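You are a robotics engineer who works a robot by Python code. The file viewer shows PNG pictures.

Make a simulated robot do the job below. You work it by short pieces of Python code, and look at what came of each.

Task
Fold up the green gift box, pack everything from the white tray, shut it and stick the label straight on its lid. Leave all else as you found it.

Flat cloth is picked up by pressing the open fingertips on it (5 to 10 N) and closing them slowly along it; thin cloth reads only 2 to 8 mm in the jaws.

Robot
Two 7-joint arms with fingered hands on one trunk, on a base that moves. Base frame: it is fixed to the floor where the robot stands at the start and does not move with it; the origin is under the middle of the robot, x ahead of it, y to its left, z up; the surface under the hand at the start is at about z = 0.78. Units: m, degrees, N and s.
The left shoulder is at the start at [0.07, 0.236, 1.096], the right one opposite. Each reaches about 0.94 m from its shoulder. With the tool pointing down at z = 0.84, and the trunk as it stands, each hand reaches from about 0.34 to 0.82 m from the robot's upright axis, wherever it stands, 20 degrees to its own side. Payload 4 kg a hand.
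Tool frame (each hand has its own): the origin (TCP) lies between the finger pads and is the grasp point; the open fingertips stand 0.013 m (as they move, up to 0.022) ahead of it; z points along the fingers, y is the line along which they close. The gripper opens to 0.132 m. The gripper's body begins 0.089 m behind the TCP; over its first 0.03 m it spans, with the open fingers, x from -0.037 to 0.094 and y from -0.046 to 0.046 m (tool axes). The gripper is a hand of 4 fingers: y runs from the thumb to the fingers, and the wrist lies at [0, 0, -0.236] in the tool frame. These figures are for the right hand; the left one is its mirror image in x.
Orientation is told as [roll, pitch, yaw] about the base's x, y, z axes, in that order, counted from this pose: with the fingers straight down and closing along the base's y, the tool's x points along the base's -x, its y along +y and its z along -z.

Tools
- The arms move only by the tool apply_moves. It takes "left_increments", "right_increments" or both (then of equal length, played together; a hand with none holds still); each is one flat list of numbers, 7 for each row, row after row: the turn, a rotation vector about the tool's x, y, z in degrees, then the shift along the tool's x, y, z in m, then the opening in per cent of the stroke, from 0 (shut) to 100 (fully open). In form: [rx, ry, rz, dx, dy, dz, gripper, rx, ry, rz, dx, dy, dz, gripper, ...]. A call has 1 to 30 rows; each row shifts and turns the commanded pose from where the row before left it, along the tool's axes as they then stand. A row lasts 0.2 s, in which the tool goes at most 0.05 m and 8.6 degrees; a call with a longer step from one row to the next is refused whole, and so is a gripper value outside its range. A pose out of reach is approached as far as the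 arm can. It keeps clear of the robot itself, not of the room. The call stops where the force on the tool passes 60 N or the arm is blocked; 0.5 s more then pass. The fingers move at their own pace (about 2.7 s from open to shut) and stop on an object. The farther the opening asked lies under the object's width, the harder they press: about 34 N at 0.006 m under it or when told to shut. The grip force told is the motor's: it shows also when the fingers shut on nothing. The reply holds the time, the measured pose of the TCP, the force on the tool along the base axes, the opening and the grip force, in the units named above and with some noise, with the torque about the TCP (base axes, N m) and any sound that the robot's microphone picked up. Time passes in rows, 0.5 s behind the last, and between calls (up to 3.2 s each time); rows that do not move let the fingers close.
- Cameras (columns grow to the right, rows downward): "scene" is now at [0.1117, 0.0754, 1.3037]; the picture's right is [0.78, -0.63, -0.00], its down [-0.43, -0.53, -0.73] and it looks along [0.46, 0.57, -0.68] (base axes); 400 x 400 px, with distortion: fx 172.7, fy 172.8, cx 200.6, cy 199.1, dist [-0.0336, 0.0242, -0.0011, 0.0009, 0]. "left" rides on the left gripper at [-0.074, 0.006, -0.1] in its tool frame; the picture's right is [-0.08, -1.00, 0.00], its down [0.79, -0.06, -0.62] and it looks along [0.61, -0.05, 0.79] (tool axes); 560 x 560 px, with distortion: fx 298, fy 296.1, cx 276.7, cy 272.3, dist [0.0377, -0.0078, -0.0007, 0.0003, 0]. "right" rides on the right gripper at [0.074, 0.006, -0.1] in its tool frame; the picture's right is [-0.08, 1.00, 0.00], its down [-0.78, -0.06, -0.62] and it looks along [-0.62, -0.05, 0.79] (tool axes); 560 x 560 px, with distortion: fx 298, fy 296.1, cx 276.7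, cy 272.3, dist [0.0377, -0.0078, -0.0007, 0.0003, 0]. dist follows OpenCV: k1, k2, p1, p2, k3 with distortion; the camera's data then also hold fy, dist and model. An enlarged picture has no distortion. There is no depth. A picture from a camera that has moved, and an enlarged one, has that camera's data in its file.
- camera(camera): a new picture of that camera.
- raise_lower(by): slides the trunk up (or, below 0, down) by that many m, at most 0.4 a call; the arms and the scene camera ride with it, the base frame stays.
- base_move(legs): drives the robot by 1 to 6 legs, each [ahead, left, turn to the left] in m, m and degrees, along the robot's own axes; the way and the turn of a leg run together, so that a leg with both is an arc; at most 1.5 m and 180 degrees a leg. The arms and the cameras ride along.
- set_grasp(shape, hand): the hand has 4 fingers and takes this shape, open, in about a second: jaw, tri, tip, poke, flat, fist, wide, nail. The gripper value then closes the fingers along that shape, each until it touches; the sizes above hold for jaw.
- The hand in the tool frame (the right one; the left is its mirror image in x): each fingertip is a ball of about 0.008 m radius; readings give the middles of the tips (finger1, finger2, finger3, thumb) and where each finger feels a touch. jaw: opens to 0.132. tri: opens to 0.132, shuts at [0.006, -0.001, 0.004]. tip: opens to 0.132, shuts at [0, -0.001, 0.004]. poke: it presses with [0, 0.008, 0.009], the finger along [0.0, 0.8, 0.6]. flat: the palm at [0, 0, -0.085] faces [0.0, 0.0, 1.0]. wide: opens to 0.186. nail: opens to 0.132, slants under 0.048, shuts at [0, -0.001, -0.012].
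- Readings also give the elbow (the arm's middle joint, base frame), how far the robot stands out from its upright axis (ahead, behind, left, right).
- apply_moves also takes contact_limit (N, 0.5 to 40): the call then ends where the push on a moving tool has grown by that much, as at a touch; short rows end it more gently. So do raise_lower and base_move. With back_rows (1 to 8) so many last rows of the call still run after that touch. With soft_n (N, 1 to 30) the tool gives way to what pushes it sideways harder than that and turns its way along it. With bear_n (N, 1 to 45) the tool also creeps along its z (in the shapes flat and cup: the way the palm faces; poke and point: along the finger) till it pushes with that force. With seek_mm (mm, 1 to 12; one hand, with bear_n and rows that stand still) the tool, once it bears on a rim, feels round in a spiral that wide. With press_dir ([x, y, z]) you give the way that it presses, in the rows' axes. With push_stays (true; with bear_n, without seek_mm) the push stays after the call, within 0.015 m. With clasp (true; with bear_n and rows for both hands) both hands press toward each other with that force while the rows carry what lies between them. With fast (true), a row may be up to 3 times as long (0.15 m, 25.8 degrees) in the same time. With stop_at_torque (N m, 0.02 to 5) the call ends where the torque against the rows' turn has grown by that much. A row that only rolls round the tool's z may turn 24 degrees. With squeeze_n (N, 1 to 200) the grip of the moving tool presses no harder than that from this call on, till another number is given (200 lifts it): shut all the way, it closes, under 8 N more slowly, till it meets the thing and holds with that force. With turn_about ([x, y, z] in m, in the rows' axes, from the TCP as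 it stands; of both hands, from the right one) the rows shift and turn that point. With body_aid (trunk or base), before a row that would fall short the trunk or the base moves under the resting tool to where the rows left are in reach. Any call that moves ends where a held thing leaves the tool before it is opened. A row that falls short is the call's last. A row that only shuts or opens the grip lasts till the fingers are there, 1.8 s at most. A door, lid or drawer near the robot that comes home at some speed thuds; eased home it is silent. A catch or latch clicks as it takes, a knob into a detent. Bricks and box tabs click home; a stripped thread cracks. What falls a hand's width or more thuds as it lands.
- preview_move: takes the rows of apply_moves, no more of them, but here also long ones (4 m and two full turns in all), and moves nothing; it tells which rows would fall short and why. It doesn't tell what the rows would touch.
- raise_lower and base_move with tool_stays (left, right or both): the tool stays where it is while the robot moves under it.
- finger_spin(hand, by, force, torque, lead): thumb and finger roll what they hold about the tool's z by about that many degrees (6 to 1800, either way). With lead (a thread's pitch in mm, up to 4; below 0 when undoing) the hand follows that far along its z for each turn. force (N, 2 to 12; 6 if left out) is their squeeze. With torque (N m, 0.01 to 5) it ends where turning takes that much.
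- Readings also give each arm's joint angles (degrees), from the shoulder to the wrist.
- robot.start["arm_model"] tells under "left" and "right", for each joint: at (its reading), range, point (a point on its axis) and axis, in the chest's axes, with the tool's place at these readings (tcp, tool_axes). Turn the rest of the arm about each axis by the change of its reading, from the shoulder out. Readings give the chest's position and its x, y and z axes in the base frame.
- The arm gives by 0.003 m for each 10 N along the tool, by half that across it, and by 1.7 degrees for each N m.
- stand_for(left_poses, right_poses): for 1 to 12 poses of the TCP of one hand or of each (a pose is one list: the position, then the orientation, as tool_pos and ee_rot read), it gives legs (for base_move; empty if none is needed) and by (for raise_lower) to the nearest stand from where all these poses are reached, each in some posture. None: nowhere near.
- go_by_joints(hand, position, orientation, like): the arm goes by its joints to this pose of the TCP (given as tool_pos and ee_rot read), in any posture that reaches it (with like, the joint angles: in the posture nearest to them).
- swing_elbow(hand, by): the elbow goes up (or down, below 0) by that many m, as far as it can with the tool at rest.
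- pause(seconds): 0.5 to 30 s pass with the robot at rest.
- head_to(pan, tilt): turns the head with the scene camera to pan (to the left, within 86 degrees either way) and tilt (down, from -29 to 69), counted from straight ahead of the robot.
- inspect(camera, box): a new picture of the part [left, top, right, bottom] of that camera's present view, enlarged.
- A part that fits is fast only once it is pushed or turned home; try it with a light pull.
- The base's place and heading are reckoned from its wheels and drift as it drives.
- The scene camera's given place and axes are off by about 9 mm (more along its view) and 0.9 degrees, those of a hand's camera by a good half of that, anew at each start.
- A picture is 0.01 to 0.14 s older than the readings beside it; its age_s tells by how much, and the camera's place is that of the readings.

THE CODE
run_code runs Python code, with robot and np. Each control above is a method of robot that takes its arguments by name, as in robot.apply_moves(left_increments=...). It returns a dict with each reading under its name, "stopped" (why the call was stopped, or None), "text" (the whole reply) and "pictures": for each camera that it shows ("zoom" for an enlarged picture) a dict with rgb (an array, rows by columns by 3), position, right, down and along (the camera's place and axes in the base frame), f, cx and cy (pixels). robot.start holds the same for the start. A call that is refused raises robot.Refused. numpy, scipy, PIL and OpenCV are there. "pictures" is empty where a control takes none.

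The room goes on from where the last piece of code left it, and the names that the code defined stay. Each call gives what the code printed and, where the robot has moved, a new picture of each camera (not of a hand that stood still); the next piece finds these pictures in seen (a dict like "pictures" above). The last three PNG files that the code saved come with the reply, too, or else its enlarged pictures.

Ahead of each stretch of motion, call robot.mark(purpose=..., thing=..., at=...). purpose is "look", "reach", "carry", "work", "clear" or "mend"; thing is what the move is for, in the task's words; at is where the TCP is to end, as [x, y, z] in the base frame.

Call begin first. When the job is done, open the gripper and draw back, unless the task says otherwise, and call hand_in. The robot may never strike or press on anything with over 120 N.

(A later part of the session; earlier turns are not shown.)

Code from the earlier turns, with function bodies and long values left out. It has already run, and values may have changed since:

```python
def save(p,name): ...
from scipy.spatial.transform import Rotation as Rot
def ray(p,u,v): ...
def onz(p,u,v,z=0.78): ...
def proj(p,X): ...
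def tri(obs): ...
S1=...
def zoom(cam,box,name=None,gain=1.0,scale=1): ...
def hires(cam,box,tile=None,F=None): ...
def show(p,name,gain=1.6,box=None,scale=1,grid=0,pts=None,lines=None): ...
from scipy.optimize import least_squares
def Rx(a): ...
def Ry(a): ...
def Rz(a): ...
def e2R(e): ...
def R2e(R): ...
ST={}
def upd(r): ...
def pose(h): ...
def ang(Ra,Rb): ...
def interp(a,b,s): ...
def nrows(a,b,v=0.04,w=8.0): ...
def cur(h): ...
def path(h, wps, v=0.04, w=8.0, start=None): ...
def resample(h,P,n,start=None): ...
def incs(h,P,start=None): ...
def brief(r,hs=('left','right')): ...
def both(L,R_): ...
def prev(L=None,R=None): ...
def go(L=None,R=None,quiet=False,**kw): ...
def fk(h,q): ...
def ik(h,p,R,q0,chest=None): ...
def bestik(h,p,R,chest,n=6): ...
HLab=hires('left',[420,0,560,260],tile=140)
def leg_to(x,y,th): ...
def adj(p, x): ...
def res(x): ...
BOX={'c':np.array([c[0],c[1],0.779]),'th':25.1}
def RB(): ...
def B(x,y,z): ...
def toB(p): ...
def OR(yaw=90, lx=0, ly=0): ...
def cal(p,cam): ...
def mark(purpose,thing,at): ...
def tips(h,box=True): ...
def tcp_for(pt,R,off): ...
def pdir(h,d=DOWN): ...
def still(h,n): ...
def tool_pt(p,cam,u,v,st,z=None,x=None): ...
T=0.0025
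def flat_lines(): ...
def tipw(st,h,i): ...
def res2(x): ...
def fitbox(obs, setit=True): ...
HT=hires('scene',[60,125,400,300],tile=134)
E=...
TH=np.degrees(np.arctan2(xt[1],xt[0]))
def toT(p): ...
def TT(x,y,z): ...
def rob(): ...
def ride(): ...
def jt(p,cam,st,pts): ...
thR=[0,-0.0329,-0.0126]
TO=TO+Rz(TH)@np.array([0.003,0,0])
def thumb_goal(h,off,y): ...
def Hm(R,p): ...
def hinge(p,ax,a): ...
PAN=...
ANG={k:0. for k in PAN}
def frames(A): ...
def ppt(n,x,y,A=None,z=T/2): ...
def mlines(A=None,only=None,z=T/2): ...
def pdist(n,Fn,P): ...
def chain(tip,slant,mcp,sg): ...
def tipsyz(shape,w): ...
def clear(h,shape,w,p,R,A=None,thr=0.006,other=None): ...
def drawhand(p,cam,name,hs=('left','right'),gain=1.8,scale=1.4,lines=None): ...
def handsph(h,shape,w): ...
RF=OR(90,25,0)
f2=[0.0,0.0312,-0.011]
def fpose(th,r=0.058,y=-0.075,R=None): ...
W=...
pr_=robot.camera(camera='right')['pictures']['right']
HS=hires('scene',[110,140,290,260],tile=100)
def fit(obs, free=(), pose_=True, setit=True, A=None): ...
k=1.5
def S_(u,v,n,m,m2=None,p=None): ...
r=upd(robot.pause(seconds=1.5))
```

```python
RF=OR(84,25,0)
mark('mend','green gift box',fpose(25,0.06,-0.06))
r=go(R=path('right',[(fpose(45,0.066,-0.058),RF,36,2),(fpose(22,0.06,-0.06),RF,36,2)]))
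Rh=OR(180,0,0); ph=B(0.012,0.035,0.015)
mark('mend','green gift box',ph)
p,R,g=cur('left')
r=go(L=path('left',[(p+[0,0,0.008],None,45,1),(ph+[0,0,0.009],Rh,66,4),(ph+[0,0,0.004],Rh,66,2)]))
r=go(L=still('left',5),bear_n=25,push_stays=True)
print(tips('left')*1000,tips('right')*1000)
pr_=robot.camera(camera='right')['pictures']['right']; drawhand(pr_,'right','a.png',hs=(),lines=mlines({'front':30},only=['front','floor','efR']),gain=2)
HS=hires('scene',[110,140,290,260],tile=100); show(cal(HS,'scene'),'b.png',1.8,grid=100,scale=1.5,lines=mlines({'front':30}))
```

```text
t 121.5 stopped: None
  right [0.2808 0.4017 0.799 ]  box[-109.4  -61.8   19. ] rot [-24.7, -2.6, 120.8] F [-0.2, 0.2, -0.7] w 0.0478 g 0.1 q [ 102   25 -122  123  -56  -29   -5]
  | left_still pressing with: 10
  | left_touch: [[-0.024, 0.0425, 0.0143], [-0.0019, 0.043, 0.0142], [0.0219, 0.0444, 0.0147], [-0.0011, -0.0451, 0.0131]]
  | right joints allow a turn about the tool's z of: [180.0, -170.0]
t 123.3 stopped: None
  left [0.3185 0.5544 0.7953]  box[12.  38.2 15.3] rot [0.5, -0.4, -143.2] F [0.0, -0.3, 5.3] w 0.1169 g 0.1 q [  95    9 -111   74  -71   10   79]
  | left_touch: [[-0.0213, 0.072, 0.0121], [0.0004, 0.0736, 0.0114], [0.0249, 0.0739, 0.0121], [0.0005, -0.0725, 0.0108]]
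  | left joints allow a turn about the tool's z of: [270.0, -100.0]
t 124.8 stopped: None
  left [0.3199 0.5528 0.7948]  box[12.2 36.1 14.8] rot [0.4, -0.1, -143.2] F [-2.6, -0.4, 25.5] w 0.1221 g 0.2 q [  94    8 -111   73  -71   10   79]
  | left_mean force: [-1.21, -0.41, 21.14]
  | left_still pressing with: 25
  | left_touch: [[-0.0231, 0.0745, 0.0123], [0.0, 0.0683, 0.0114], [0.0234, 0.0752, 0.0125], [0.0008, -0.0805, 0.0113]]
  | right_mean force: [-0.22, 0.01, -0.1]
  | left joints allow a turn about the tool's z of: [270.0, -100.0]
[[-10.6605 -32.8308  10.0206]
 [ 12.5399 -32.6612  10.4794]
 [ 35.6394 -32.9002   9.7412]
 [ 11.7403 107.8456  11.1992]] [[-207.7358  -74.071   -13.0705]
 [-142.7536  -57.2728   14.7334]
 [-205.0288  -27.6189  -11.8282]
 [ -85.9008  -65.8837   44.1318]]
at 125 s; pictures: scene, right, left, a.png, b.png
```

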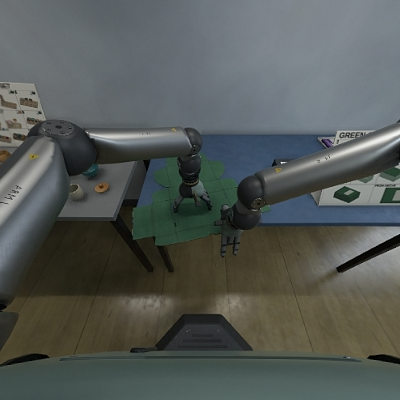

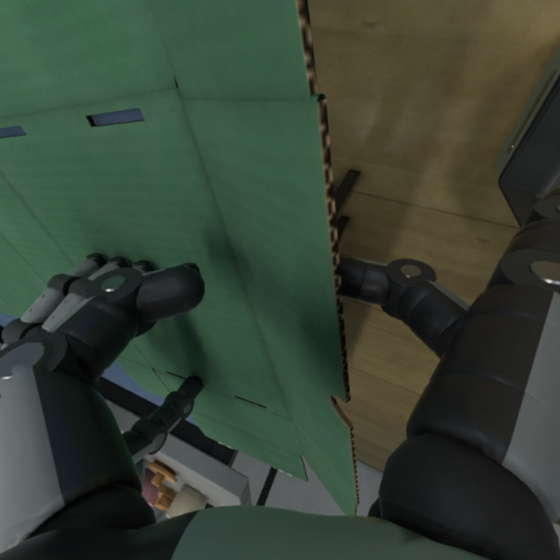

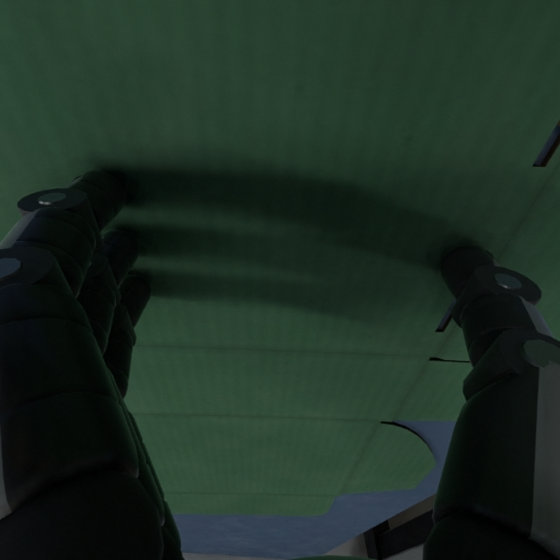

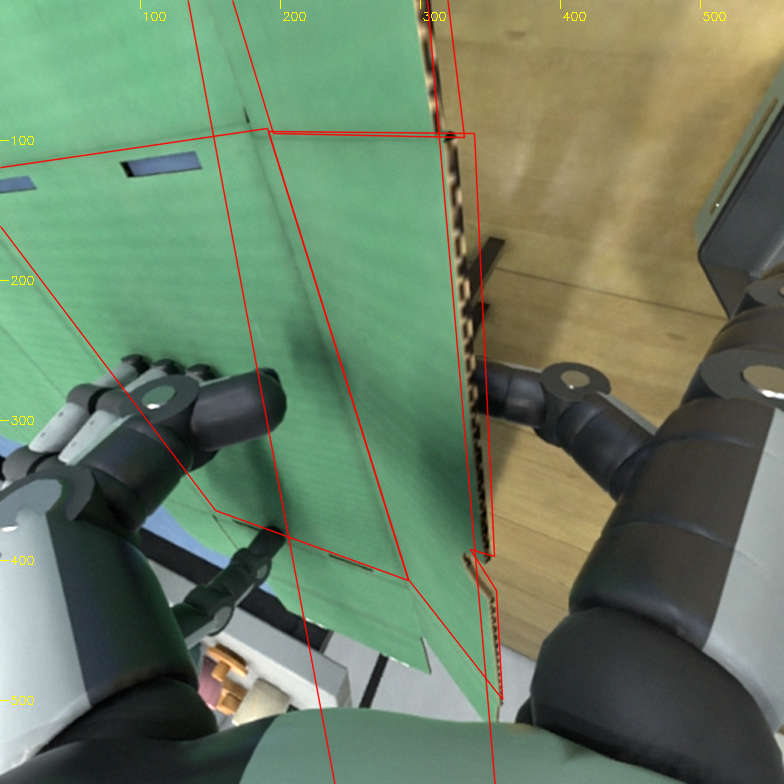

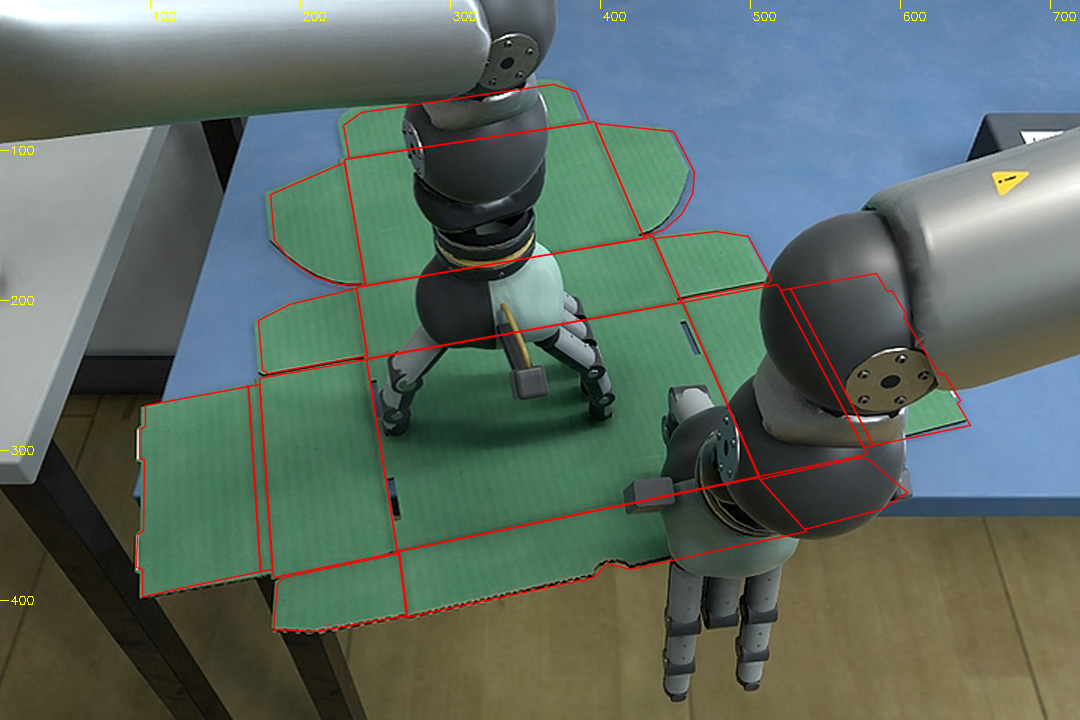

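```python
k=1.5; ANG['front']=30
fit([S_(366,358,'floor',(.0836,.124)),S_(141,597,'inL',(-.0775,.285)),S_(145,406,'inL',(.0775,.285)),S_(968,425,'inR',(-.0775,-.285)),S_(680,298,'floor',(.0836,-.124)),S_(405,616,'front',(-.16,.1235)),(pr_,'right',(450/1.4,136/1.4),'front',(-.16,-.1235,T/2))],free=['front'])
RF=OR(86,25,0); lp=('left','wide',0.122)+pose('left')
for th in (40,70,100,125): print(th,clear('right','nail',0.047,fpose(th,0.06,-0.072),RF,{'front':th},other=lp),clear(*lp,{'front':th}))
W=[(fpose(t,0.06,-0.072),RF,36,1) for t in np.linspace(32,125,11)]+[(fpose(125,0.06,-0.072),RF,36,2)]
mark('work','green gift box',W[-1][0])
r=go(R=path('right',W))
print(tips('left')*1000,tips('right')*1000)
pr_=robot.camera(camera='right')['pictures']['right']; drawhand(pr_,'right','a.png',hs=(),lines=mlines({'front':125},only=['front','floor']),gain=2)
```

```text
moved [-0.2  0.4] turned 0.3 table [  64. -282.] 13.8 {'front': 31.5} res [0.8, 0.1, 1.1, 2.2, 1.8, 1.5, 1.3]
40 ['front~f2d 1'] ['floor~thd -1', 'table~thd 1']
70 ['front~f2d 1'] ['floor~thd -1', 'table~thd 1']
100 ['front~f2d 1'] ['floor~thd -1', 'table~thd 1']
125 ['front~f2d 1'] ['floor~thd -1', 'table~thd 1']
t 127.9 stopped: None
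  right [0.3549 0.4412 0.8403]  box[-26.6 -74.6  60.3] rot [-24.9, -1.7, 123.6] F [-2.6, -1.7, 2.0] w 0.046 g 0.1 q [ 106   24 -120  109  -55  -16  -18]
  | left_mean force: [-1.52, 0.54, 24.64]
  | left_still pressing with: 25
  | left_touch: [[-0.024, 0.0734, 0.0119], [0.0001, 0.0756, 0.012], [0.0233, 0.0763, 0.0117], [-0.001, -0.0787, 0.0108]]
  | right_mean force: [-2.51, -2.12, 1.19]
  | right_touch: [-, [-0.0048, 0.0245, -0.004], -, -]
  | right joints allow a turn about the tool's z of: [200.0, -160.0]
[[ -9.6849 -33.3898   9.7271]
 [ 13.5144 -33.1523   9.9666]
 [ 36.4163 -33.62     9.3092]
 [ 12.7909 108.5511  10.4238]] [[-123.8282  -91.6077   28.0058]
 [ -56.5661  -72.7636   58.8063]
 [-123.0869  -45.0698   28.5921]
 [  -2.6007  -77.4751   85.3385]]
at 128 s; pictures: scene, right, a.png
```

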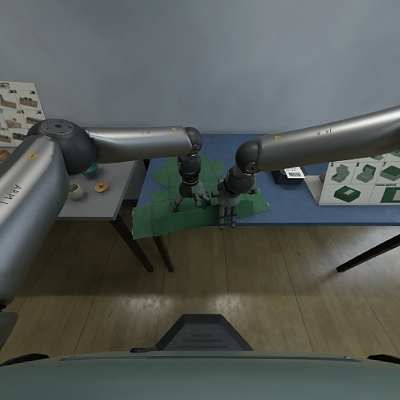

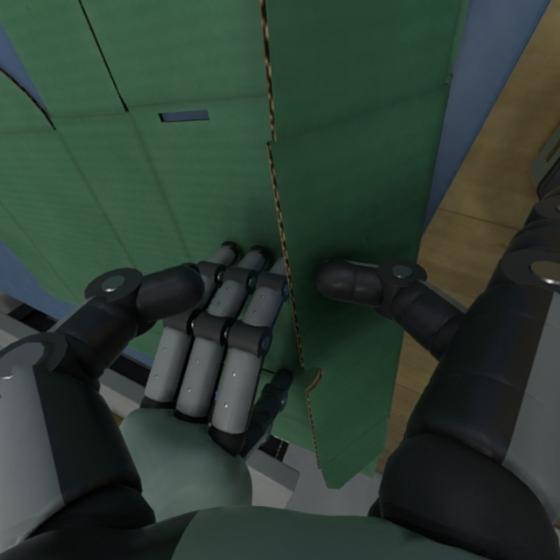

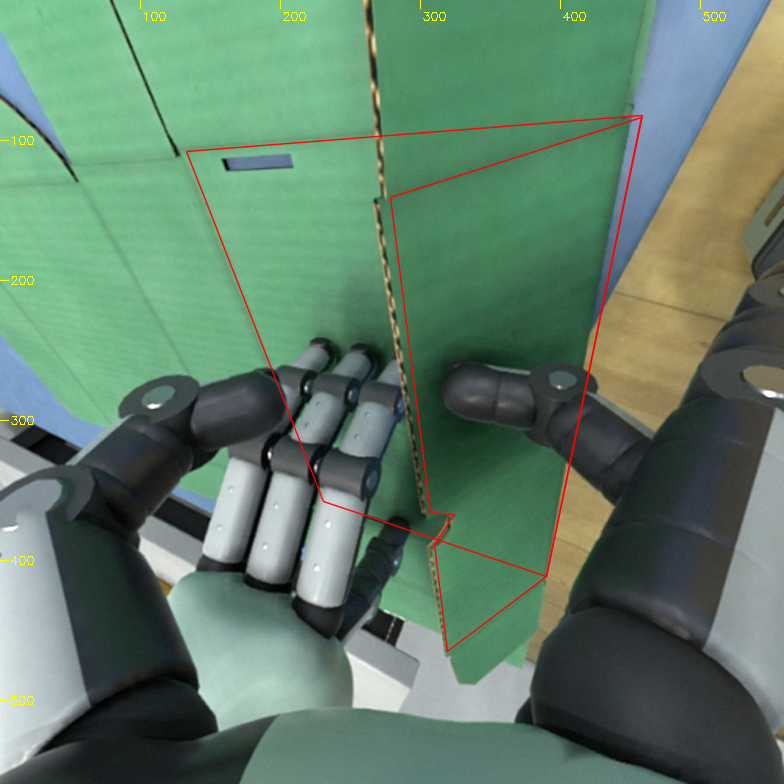

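```python
W=[(fpose(t,0.06,-0.072),RF,36,1) for t in (112,98,85,72)]
mark('clear','green gift box',W[-1][0])
r=go(R=path('right',W))
pr_=robot.camera(camera='right')['pictures']['right']; drawhand(pr_,'right','a.png',hs=(),lines=mlines({'front':90},only=['front','floor']),gain=2)
HS=hires('scene',[110,140,290,260],tile=100); show(cal(HS,'scene'),'b.png',1.8,grid=100,scale=1.5,lines=mlines({'front':90}))
```

```text
t 129.9 stopped: None
  right [0.3134 0.4133 0.8354]  box[-76.5 -72.   55.4] rot [-25.0, -1.8, 123.1] F [-0.6, -0.8, -0.5] w 0.0489 g 0.1 q [ 106   27 -120  119  -57  -22  -12]
  | left_still pressing with: 25
  | left_touch: [[-0.0215, 0.0739, 0.0119], [0.0007, 0.0752, 0.0113], [0.0236, 0.0738, 0.0124], [0.001, -0.0786, 0.0111]]
  | right_touch: [-, [-0.0018, 0.0264, -0.011], -, -]
  | right joints allow a turn about the tool's z of: [190.0, -170.0]
at 130 s; pictures: scene, right, a.png, b.png
```

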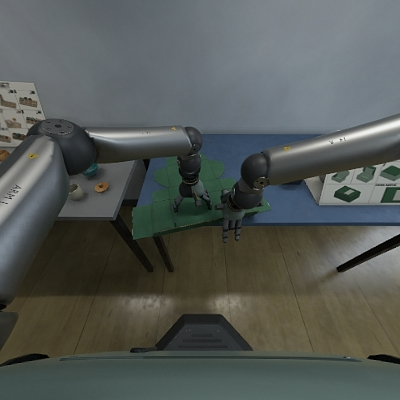

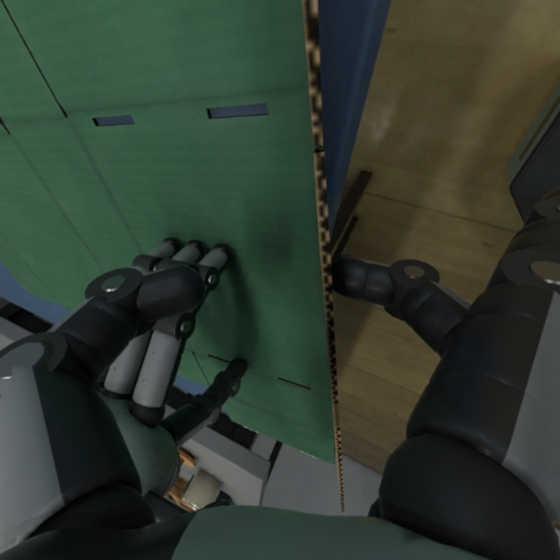

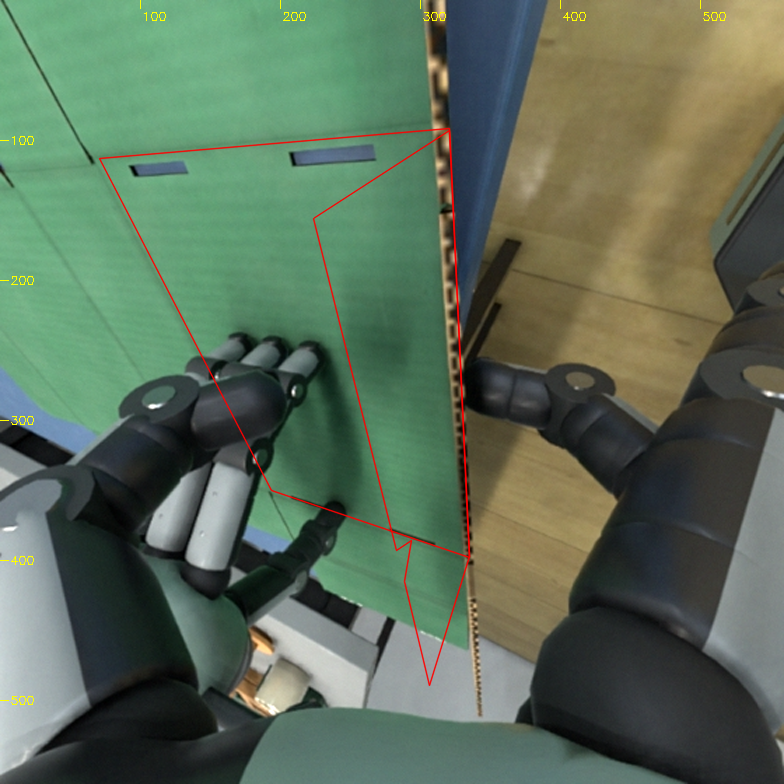

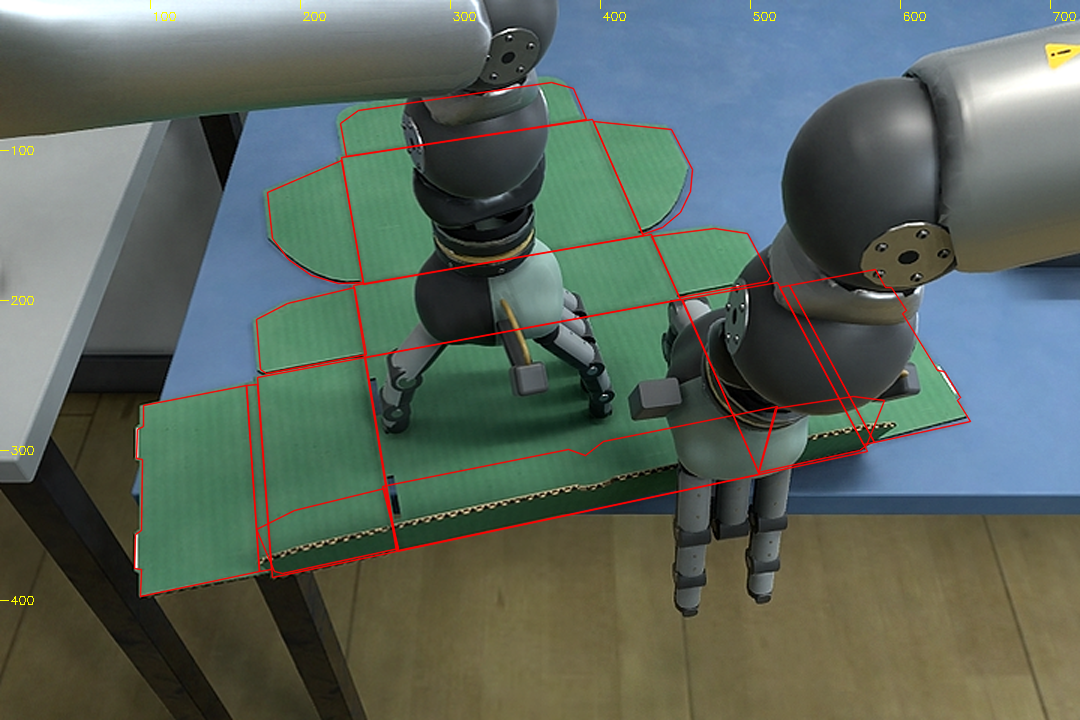

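```python
r=upd(robot.pause(seconds=1.5)); brief(r,['right']); print(RB().T@np.array(ST['right_mean force']))
W=[(fpose(t,0.06,-0.072),RF,36,1) for t in (60,50)]
mark('clear','green gift box',W[-1][0])
r=go(R=path('right',W))
pr_=robot.camera(camera='right')['pictures']['right']; drawhand(pr_,'right','a.png',hs=(),lines=mlines({'front':60},only=['front','floor']),gain=2)
```

```text
t 131.4 stopped: None
  right [0.3143 0.4129 0.8347]  box[-76.  -72.9  54.7] rot [-25.0, -1.8, 123.1] F [-2.1, -0.9, -0.4] w 0.0481 g 0.0 q [ 106   27 -120  119  -57  -22  -12]
  | left_mean force: [-1.75, 0.82, 25.5]
  | left_still pressing with: 25
  | left_touch: [[-0.023, 0.074, 0.012], [-0.0002, 0.0724, 0.0123], [0.0231, 0.0754, 0.0119], [0.0005, -0.0787, 0.0123]]
  | right_mean force: [-0.45, -1.05, -0.52]
  | right_touch: [-, [-0.0011, 0.025, -0.0099], -, -]
[-0.9904 -0.5693 -0.52  ]
t 132.5 stopped: None
  right [0.299  0.3995 0.8262]  box[-96.3 -74.4  46.2] rot [-25.0, -1.8, 123.1] F [0.0, -0.2, -0.6] w 0.0481 g 0.2 q [ 106   28 -121  123  -57  -25  -10]
  | left_still pressing with: 25
  | left_touch: [[-0.0228, 0.0734, 0.0118], [0.0003, 0.0741, 0.0119], [0.0231, 0.0752, 0.0113], [0.0001, -0.0777, 0.0122]]
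  | right joints allow a turn about the tool's z of: [190.0, -170.0]
at 132 s; pictures: scene, right, a.png
```

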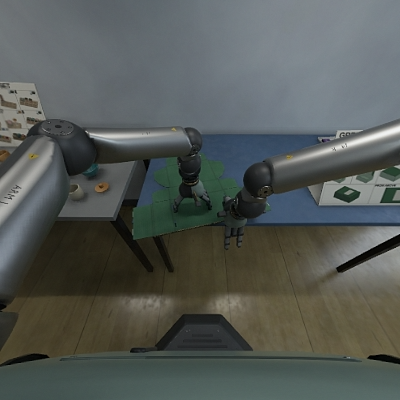

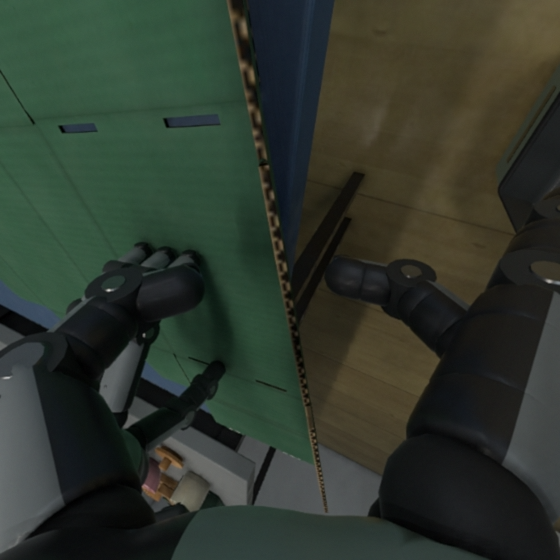

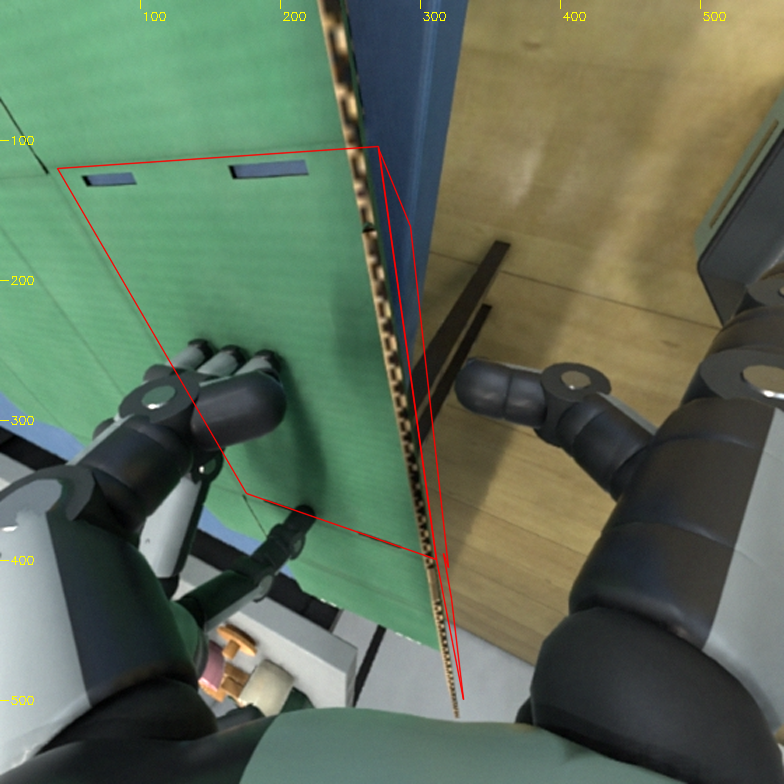

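```python
ANG['front']=65
fit([(pr_,'right',(368/1.4,229/1.4),'front',(-.16,-.1235,T/2)),(pr_,'right',(48/1.4,173/1.4),'floor',(.0836,-.124)),(pr_,'right',(231/1.4,172/1.4),'floor',(-.0267,-.1193)),(pr_,'right',(306/1.4,167/1.4),'floor',(-.061,-.1193)),(pr_,'right',(432/1.4,580/1.4),'front',(-.16,.1,T/2),(-.16,-.1,T/2)),(pr_,'right',(245/1.4,495/1.4),'floor',(.0836,.124))],free=['front'])
HC=hires('scene',[315,140,400,215],tile=67); show(HC,'a.png',1.4,scale=2)
```

```text
moved [3.2 0.8] turned 0.8 table [  67. -280.] 14.6 {'front': 62.2} res [0.9, 1.0, 0.5, 0.3, 0.1, 0.5]
at 132 s; pictures: a.png
```

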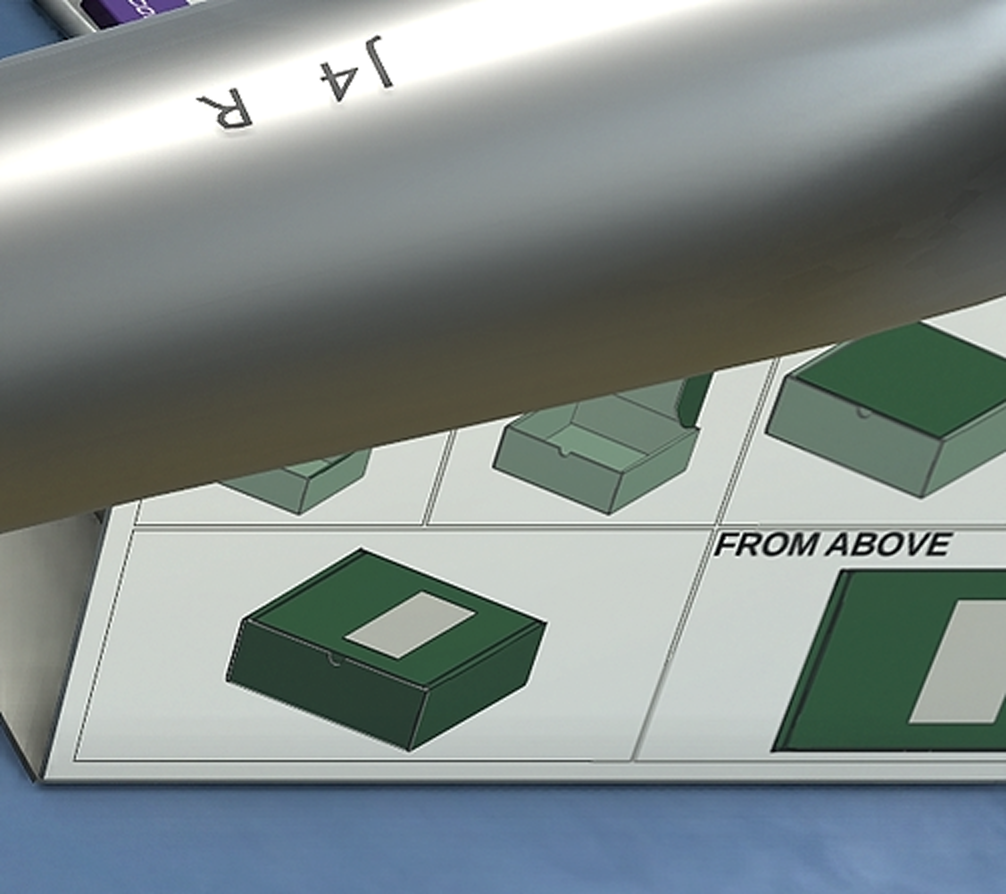

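```python
Rh=OR(180,0,0); ph=B(0.042,0.038,0.015); lp=('left','wide',0.122,ph,Rh)
def RFt(t): return OR(88,np.interp(t,[60,100,160],[25,22,0]),np.interp(t,[60,130],[0,14]))
def fp2(t): 
    return fpose(t,0.06,np.interp(t,[60,110],[-0.074,-0.085]),RFt(t))
for th in (62,80,100,120,140,155,172): print(th,clear('right','nail',0.047,fp2(th),RFt(th),{'front':th},other=lp),clear(*lp,{'front':th}))
W=[(fp2(t),RFt(t),36,1) for t in np.linspace(62,152,10)]
prev(R=path('right',W+[(fp2(172),RFt(172),36,2)]))
```

```text
62 ['front~f2d 1'] ['floor~thd -1', 'table~thd 2']
80 ['front~f2d 1'] ['floor~thd -1', 'table~thd 2']
100 ['front~f2d 1'] ['floor~thd -1', 'table~thd 2']
120 ['front~f2d 1'] ['floor~thd -1', 'table~thd 2']
140 ['front~f2d 1'] ['floor~thd -1', 'table~thd 2']
155 ['front~f2d 1'] ['floor~thd -1', 'table~thd 2']
172 ['front~f2d 1'] ['floor~thd -1', 'table~thd 2']
every row is in reach
right fingertips at the last pose, as now bent (base frame): [[0.322, 0.377, 0.794], [0.364, 0.436, 0.799], [0.294, 0.412, 0.806], [0.417, 0.474, 0.8]]
at 132 s; pictures: scene
```

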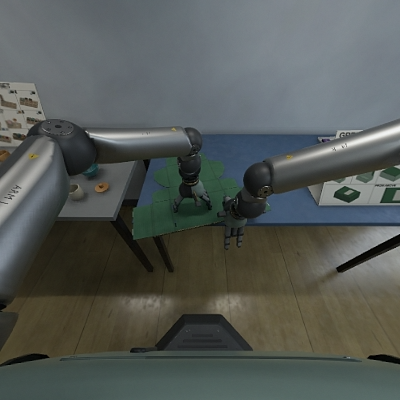

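```python
mark('work','green gift box',ph)
p,R,g=cur('left')
r=go(L=path('left',[(p+[0,0,0.010],None,66,1),(ph+[0,0,0.008],Rh,66,1),(ph+[0,0,0.001],Rh,66,1)]),quiet=True)
r=go(L=still('left',4),bear_n=25,push_stays=True)
W=[(fp2(t),RFt(t),36,1) for t in np.linspace(62,142,9)]
mark('work','green gift box',fp2(172))
r=go(R=path('right',W))
r=go(R=path('right',[(fp2(t),RFt(t),36,1) for t in (150,158,165,172)]),contact_limit=8)
print(tips('right')*1000)
pr_=robot.camera(camera='right')['pictures']['right']; drawhand(pr_,'right','a.png',hs=(),lines=mlines({'front':170},only=['front','floor']),gain=2)
```

```text
t 134.9 stopped: None
  left [0.3435 0.5726 0.7943]  box[40.6 35.9 14.3] rot [0.3, -0.2, -142.6] F [-4.8, -5.3, 25.8] w 0.1237 g 0.1 q [  94    6 -113   63  -72   14   73]
  | left_mean force: [-5.29, -6.14, 25.33]
  | left_still pressing with: 25
  | left_touch: [[-0.0233, 0.0692, 0.0132], [0.0012, 0.0744, 0.0127], [0.0235, 0.0746, 0.0118], [0.001, -0.0773, 0.0133]]
  | right_mean force: [0.11, -0.11, -0.11]
  | left joints allow a turn about the tool's z of: [260.0, -110.0]
t 137.2 stopped: None
  right [0.3746 0.445  0.821 ]  box[-12.8 -84.1  41. ] rot [-5.8, -13.9, 127.3] F [-4.6, -4.9, 6.3] w 0.0487 g 0.0 q [ 101   25 -118   87  -52   16  -38]
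  | left_still pressing with: 25
  | left_touch: [[-0.0228, 0.0734, 0.0114], [-0.0001, 0.0754, 0.0121], [0.0232, 0.0717, 0.0114], [0.001, -0.0778, 0.0123]]
  | right_touch: [-, [0.0048, 0.0304, -0.0039], -, -]
  | right joints allow a turn about the tool's z of: [220.0, -150.0]
t 138.3 stopped: stopped in row 2 (right hand): the force on the tool changed by as much as was asked; the commanded pose now lies on the row's line, as far along as the tool got
  right [0.3775 0.4458 0.8181]  box[-10.  -85.2  38.1] rot [-3.5, -14.0, 127.0] F [-6.1, -6.4, 5.7] w 0.049 g 0.0 q [ 101   23 -118   83  -54   19  -39]
  | left_still pressing with: 25
  | left_touch: [[-0.0233, 0.0728, 0.012], [0.0, 0.0749, 0.0116], [0.0232, 0.0739, 0.0121], [-0.0001, -0.0781, 0.0114]]
  | right_touch: [-, [0.0045, 0.0289, -0.002], -, -]
  | right joints allow a turn about the tool's z of: [220.0, -150.0]
  | stopped in row 2 (right hand): the force on the tool changed by as much as was asked; the commanded pose now lies on the row's line, as far along as the tool got
[[-111.3195 -108.2261   37.8898]
 [ -44.1344  -86.6854   46.7447]
 [-112.8966  -63.0791   49.1117]
 [  22.3092  -88.9753   52.4148]]
at 138 s; pictures: scene, right, left, a.png
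```

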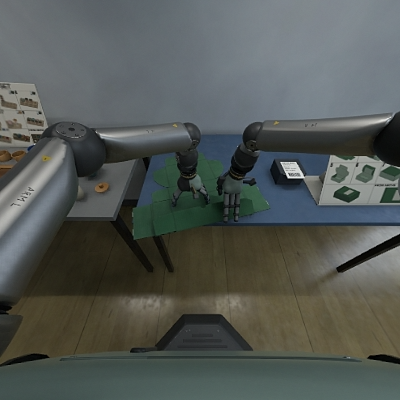

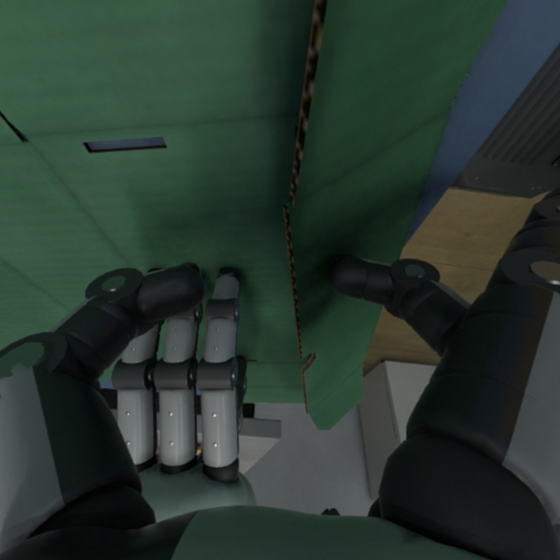

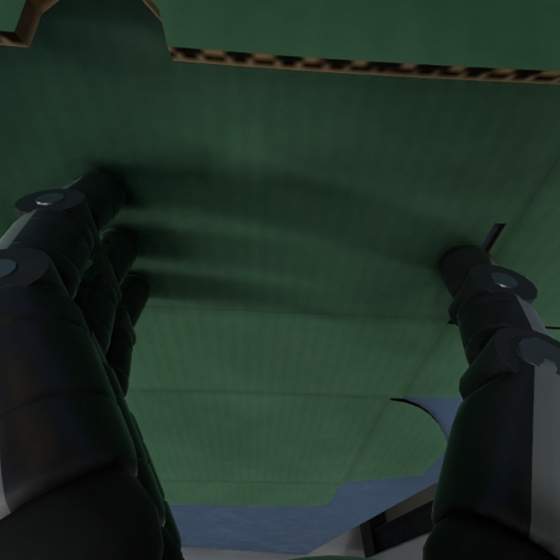

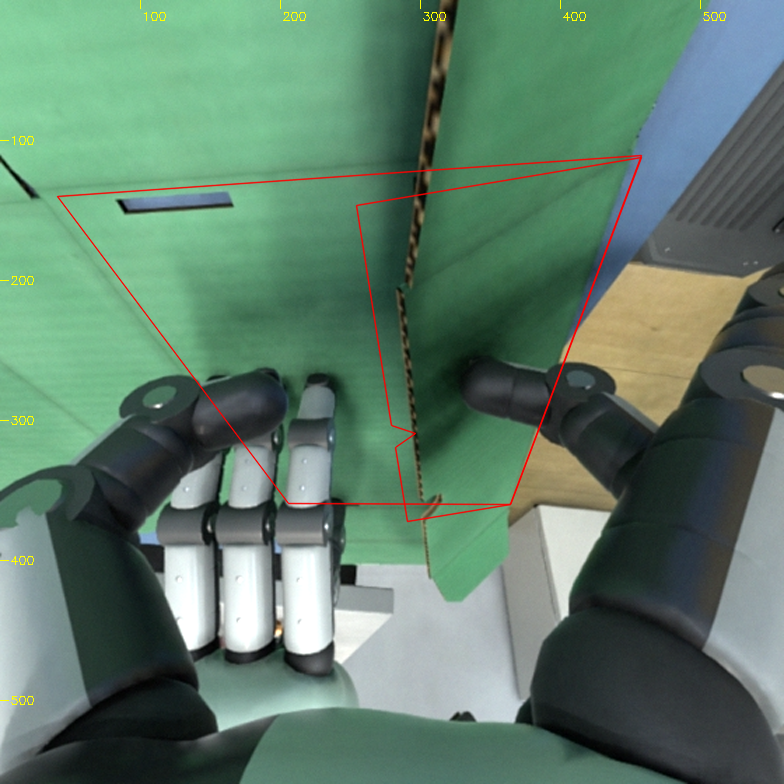

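```python
W=[(fp2(t),RFt(t),36,1) for t in (132,118,103,88,73,60)]
mark('clear','green gift box',W[-1][0])
r=go(R=path('right',W))
pr_=robot.camera(camera='right')['pictures']['right']; drawhand(pr_,'right','a.png',hs=(),lines=mlines({'front':68},only=['front','floor']),gain=2)
HS=hires('scene',[110,140,330,260],tile=100); show(cal(HS,'scene'),'b.png',1.8,grid=100,scale=1.3,lines=mlines({'front':68})+[[TT(0,0,0),TT(0,-0.6,0)]])
```

```text
t 140.0 stopped: None
  right [0.3105 0.4092 0.8318]  box[-85.4 -73.3  51.8] rot [-25.4, -0.8, 125.3] F [-0.5, -0.2, 1.4] w 0.0483 g 0.0 q [ 106   28 -119  120  -58  -23  -14]
  | left_still pressing with: 25
  | left_touch: [[-0.022, 0.0752, 0.0113], [0.0007, 0.0732, 0.0115], [0.0246, 0.0726, 0.0121], [0.0018, -0.0779, 0.0122]]
  | right joints allow a turn about the tool's z of: [190.0, -160.0]
at 140 s; pictures: scene, right, a.png, b.png
```

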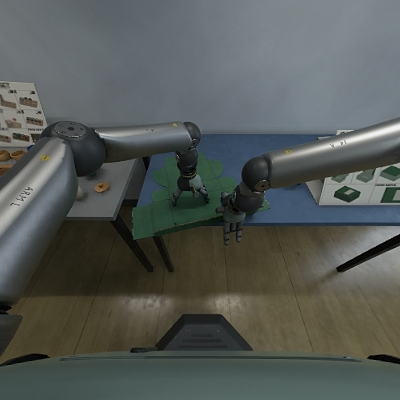

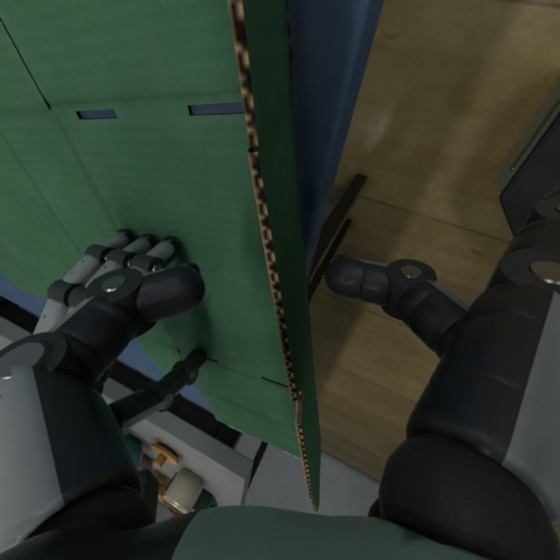

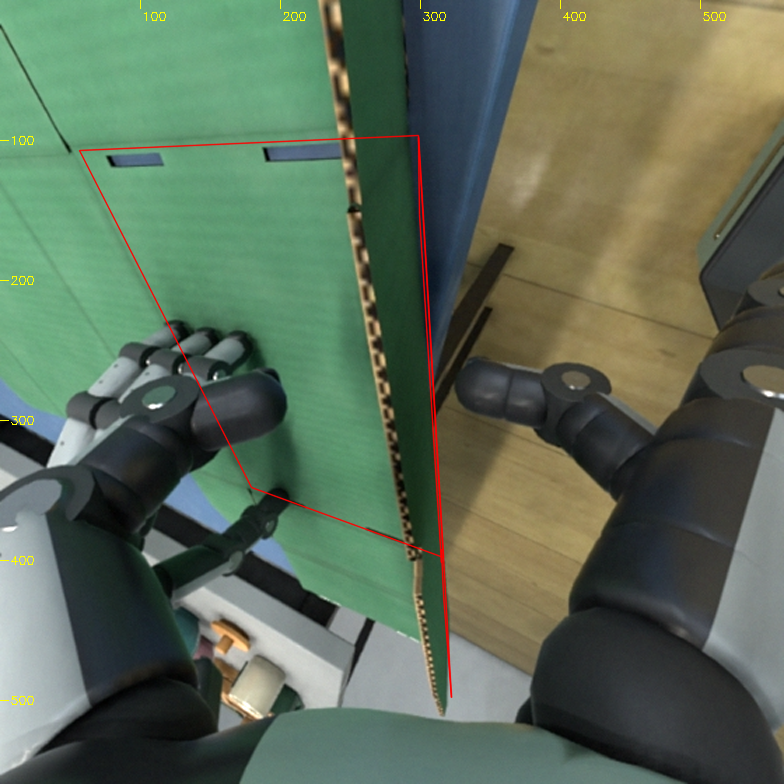

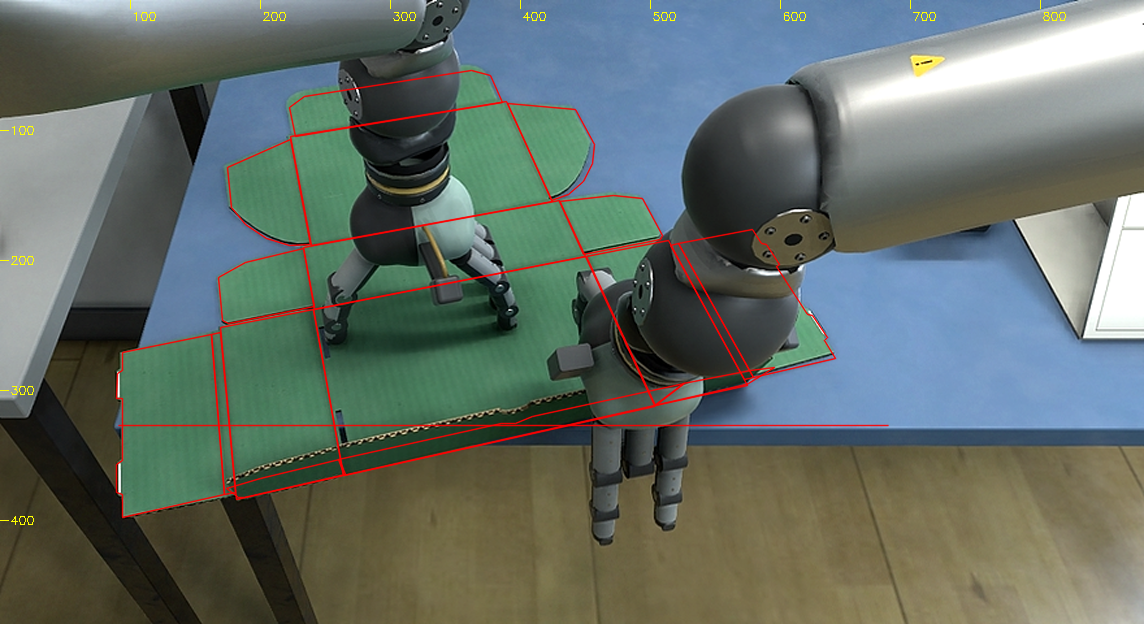

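```python
k=1.3; ANG['front']=76
fit([(pr_,'right',(354/1.4,209/1.4),'front',(-.16,-.1235,T/2)),(pr_,'right',(69/1.4,151/1.4),'floor',(.0836,-.124)),(pr_,'right',(265/1.4,154/1.4),'floor',(-.0267,-.1193)),(pr_,'right',(400/1.4,480/1.4),'front',(-.16,.1,T/2),(-.16,-.1,T/2)),(pr_,'right',(249/1.4,488/1.4),'floor',(.0836,.124)),
 S_(123,516,'inL',(-.0775,.285)),S_(834,355,'inR',(-.0775,-.285)),S_(583,253,'floor',(.0836,-.124)),S_(313,307,'floor',(.0836,.124)),S_(450,420,'front',(-.16,.1,T/2),(-.16,-.1,T/2))],free=['front'])
print(toT(onz(cal(HS,'scene'),1000/k,429/k,0.78)),toT(onz(cal(HS,'scene'),600/k,429/k,0.78)),toT(onz(cal(pr_,'right'),520/1.4,5/1.4,0.78)))
def tiltM(a):
    ax=RB().T@Rz(TH)@np.array([0,-1.,0]); p=toB(TT(-0.002,-0.25,0)); R=Rot.from_rotvec(ax*np.radians(a)).as_matrix(); return Hm(R,p-R@p)
def seesaw(a,back=-9,lid=-5): 
    A=dict(ANG); A.update(M=tiltM(a),back=back,lid=lid,outR=-3,outL=0); return A
A=seesaw(18); print([np.round(ppt(*x,A)*1000) for x in (('back',.145,-.11),('ebR',.12,-.2),('wingR',.26,-.183),('tuck',.386,0),('inR',.077,-.285))])
def ZR(az,el,roll):
    # tool z has azimuth az (box frame) and points down by el; roll 0: tool x up (right hand: camera up, thumb on its left)
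    z=np.array([np.cos(np.radians(el))*np.cos(np.radians(az)),np.cos(np.radians(el))*np.sin(np.radians(az)),-np.sin(np.radians(el))])
    y=np.array([np.sin(np.radians(az)),-np.cos(np.radians(az)),0]); x=np.cross(y,z)
    return RB()@np.array([x,y,z]).T@Rz(roll)
thO=[0,-0.0757,0.0045]
def mind(h,shape,w,p,R,A,skip=('thd',)):
    o=clear(h,shape,w,p,R,A,thr=0.02); return o
for az in (50,60,70):
  for el in (12,20):
    for roll in (0,-15):
        R=ZR(az,el,roll); p=tcp_for(B(0.135,-0.108,0.036),R,thO)
        print(az,el,roll,clear('right','nail',0.132,p,R,A,thr=0.008))
```

```text
moved [ 1.8 -0.5] turned 0.4 table [  69. -280.] 15.0 {'front': 74.1} res [0.3, 1.4, 0.8, 0.4, 0.5, 0.3, 1.4, 1.2, 0.3, 0.1]
[-0.0034 -0.6857  0.    ] [-0.0037 -0.3764  0.    ] [-0.003  -0.4527  0.    ]
[array([ 135., -108.,   66.]), array([ 110., -197.,   69.]), array([ 249., -181.,   80.]), array([377.,   0.,  73.]), array([  69., -283.,   61.])]
50 12 0 ['ebR~thp 2', 'inR~wrist -24', 'table~blk -1', 'disp~wrist -4']
50 12 -15 ['ebR~thp -8', 'inR~wrist -10', 'wingR~f2d 6', 'disp~wrist 11']
50 20 0 ['ebR~thp -9', 'inR~wrist -4']
50 20 -15 ['ebR~thp -13', 'wingR~f2d 3']
60 12 0 ['ebR~thp 5', 'inR~wrist 3', 'table~blk -1', 'disp~wrist -7', 'label~wrist 17']
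60 12 -15 ['ebR~thp -6', 'wingR~f2d -5', 'disp~wrist 8']
60 20 0 ['ebR~thp -6']
60 20 -15 ['ebR~thp -12', 'wingR~f2m -7']
70 12 0 ['ebR~thp 8', 'wingR~f1m 7', 'table~blk -1', 'disp~wrist -2']
70 12 -15 ['ebR~thp -1', 'wingR~f2m -9', 'disp~wrist 12']
70 20 0 ['ebR~thp -2', 'wingR~f1m 2']
70 20 -15 ['ebR~thp -9', 'wingR~f2m -10']
at 140 s; pictures: none, as the robot has not moved
```

```python
TO0=TO-Rz(TH)@np.array([0.003,0,0]); q=cal(HT,'scene')
def vert(q,u,v,xy):
    o,d=ray(q,u,v); t=(xy[:2]-o[:2])@d[:2]/(d[:2]@d[:2]); return o+t*d
toT0=lambda p:Rz(TH).T@(p-TO0)
print('disp top',toT0(vert(q,863/1.2,203/1.2,E['dBL'])))
hl=cal(HLab,'left')
for n,a,b in(('labFL',(940,313),(165,444)),('labFR',(1029,316),(112,666))):
    X_,e=tri([(q,a[0]/1.2,a[1]/1.2),(hl,b[0]/0.8,b[1]/0.8)]); print(n,toT0(X_),e)
print('card top',tri([(cal(S1,'scene'),228,143),(cal(S1,'scene'),228,143)]) if False else '')
TO=TO-Rz(TH)@np.array([0.003,0,0])
def tiltM(a):
    ax=RB().T@Rz(TH)@np.array([0,-1.,0]); p=toB(TT(0.0,-0.25,0)); R=Rot.from_rotvec(ax*np.radians(a)).as_matrix(); return Hm(R,p-R@p)
A=seesaw(17)
RI=ZR(62,17,0)
ins=[(B(0.14,-0.225,0.075),ZR(62,40,0)),(B(0.137,-0.215,0.040),ZR(62,33,0)),(B(0.136,-0.165,0.038),ZR(62,23,0)),(B(0.134,-0.108,0.040),RI)]
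ch=(np.array(ST['chest position']),np.array(ST['chest axes']).T)
for t,R in ins:
    p=tcp_for(t,R,thO); qq,e=bestik('right',p,R,ch,3); el=ch[0]+ch[1]@fk('right',qq)[2][3]
    print(clear('right','nail',0.132,p,R,A,thr=0.008),qq,e,'elbow T',np.round(toT(el)*1000),'wrist T',np.round(toT(p-0.236*R[:,2])*1000))
def bpose(th,R,b=0.06,y=-0.108): return tcp_for(B(*ppt('back',.0836+b,y,{'back':th},z=-0.010)),R,thO)
for th in (50,70,90,110,138):
    p=bpose(th,RI); qq,e=bestik('right',p,RI,ch,2)
    print(th,np.round(toB(p+RI@thO)*1000),clear('right','nail',0.132,p,RI,dict(ANG,back=th),thr=0.008),qq,e)
```

```text
disp top [ 0.3207 -0.6394  0.0695]
labFL [ 0.1751 -0.6544  0.0802] [0.0005211646157774284, 0.0005211646157774144]
labFR [ 0.1752 -0.7287  0.0799] [9.225194253584322e-05, 9.225194253574095e-05]
card top 
[] [  80   14 -127   10   -1   64  172] 38.8 elbow T [-111. -583.  315.] wrist T [ 298. -658.  230.]
[] [  75   14 -119   10    0   62  167] 43.1 elbow T [-118. -581.  289.] wrist T [ 288. -666.  171.]
['ebR~thm 3', 'disp~wrist 15', 'label~wrist 17'] [  71   13 -108   10    0   63  163] 37.2 elbow T [-123. -572.  271.] wrist T [ 270. -637.  132.]
['back~thm 5', 'ebR~thp -10', 'disp~wrist 12'] [  69   10 -102   10    0   64  161] 28.2 elbow T [-124. -553.  262.] wrist T [ 251. -591.  110.]
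50 [ 131. -108.   40.] ['back~thd -7', 'lid~thd 7', 'ebR~thm -11', 'disp~wrist 12'] [  69   10 -101   10    0   64  161] 26.5
70 [ 115. -108.   54.] ['back~thd -6', 'lid~thd 6', 'ebR~thm -12', 'wingR~thm 5'] [  69   11 -102   10    0   68  161] 14.8
90 [  95. -108.   61.] ['back~thd -5', 'lid~thd 4', 'ebR~thm -8', 'wingR~thm 3'] [  69   11 -102   10    0   72  161] 2.8
110 [  74. -108.   61.] ['back~thd -3', 'lid~thd 4', 'ebR~thm -5', 'wingR~thm 3'] [ 71  19 -90  24 -29  64 134] 0.0
138 [  47. -108.   50.] ['back~thd -0', 'lid~thd 5', 'ebR~thm -0', 'wingR~thm 5'] [ 67  24 -77  31 -45  56 119] 0.0
at 140 s; pictures: none, as the robot has not moved
```

```python
def clear(h,shape,w,p,R,A=None,thr=0.006,other=None):
    nm,C,rad=handsph(h,shape,w); W=np.array(p)+C@R.T; P=(W-BOX['c'])@RB(); F=frames(A or ANG); o=[]
    for n in PAN:
        d=pdist(n,F[n],P)-rad; i=int(np.argmin(d))
        if d[i]<thr: o.append('%s~%s %.0f'%(n,nm[i],d[i]*1000))
    Q=(W-TO)@Rz(TH)
    for n,lo,hi in OBST:
        d=np.linalg.norm(np.maximum(np.maximum(np.array(lo)-Q,Q-np.array(hi)),0),axis=1)-rad; i=int(np.argmin(d))
        if d[i]<thr+(0.012 if n!='table' else 0): o.append('%s~%s %.0f'%(n,nm[i],d[i]*1000))
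    if other:
        n2,C2,r2=handsph(*other[:3]); W2=np.array(other[3])+C2@other[4].T
        D=np.linalg.norm(W[:,None]-W2[None],axis=2)-rad[:,None]-r2[None]; i,j=np.unravel_index(np.argmin(D),D.shape)
        if D[i,j]<0.015: o.append('HANDS %s~%s %.0f'%(nm[i],n2[j],D[i,j]*1000))
    return o
OBST=[('table',(0,-1.38,-.03),(.68,0,0)),('grey',(0,.058,0),(.7,1,.031)),('disp',(.21,-.757,0),(.325,-.638,.076)),('label',(.175,-.73,.076),(.29,-.654,.081)),('card',(.086,-1.21,0),(.275,-.79,.1)),('card2',(.12,-1.21,.1),(.24,-.79,.27))]
RF=OR(90,25,0)
pp=tcp_for(B(*ppt('front',-.0836-0.042,-0.10,ANG,z=T+0.0105)),RF,thR)
print(toB(pp),clear('right','nail',0.047,pp,RF,ANG))
mark('work','green gift box',pose('left')[0])
r=go(L=still('left',2),bear_n=4,push_stays=True,quiet=True)
piv=B(0.04,0.11,0)
def about(p,R,a,piv,ax=(0,0,1)):
    Q=Rot.from_rotvec(np.array(ax,float)*np.radians(a)).as_matrix(); return piv+Q@(p-piv),Q@R
mark('reach','green gift box',pp)
r=go(R=path('right',[(pp+RB()@np.array([0.008,0,0.015]),RF,36,2),(pp+RB()@np.array([0.002,0,0]),RF,36,1)]),quiet=True)
pl0,Rl0=pose('left')
aa=[-1.5,-4,-7,-10,-13,-15.5,-17]
mark('carry','green gift box',about(pp,RF,-18,piv)[0])
r=go([about(pl0,Rl0,a,piv)+(66,) for a in aa],[about(pp,RF,a*1.06,piv)+(36,) for a in aa])
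cn,_=about(BOX['c'],RF,-17,piv); BOX['c']=cn; BOX['th']-=17
HS=hires('scene',[110,140,290,260],tile=100); show(cal(HS,'scene'),'b.png',1.8,grid=100,scale=1.5,lines=mlines()+[[TT(0,0,0),TT(0,-0.6,0)]])
pr_=seen['right']
```

```text
[-0.1083 -0.1     0.0195] ['front~thd 3']
t 144.6 stopped: None
  left [0.3265 0.5649 0.795 ]  box[20.9 40.6 15. ] rot [-0.1, -0.2, -159.3] F [0.6, 0.2, 4.1] w 0.123 g 0.0 q [  96    8 -113   71  -70   13   62]
  right [0.2299 0.3808 0.8006]  box[-168.7  -44.8   20.6] rot [-25.2, 0.3, 110.3] F [1.8, 0.6, 1.3] w 0.0486 g 0.1 q [ 101   15 -120  130  -74  -31   27]
  | left_touch: [[-0.0219, 0.0706, 0.0122], [0.0006, 0.0711, 0.0123], [0.0231, 0.072, 0.0121], [-0.0004, -0.0711, 0.0118]]
  | right_touch: [-, -, -, [0.0042, -0.0274, -0.0043]]
  | left joints allow a turn about the tool's z of: [250.0, -120.0]
  | right joints allow a turn about the tool's z of: [140.0, -200.0]
at 145 s; pictures: scene, right, left, b.png
```

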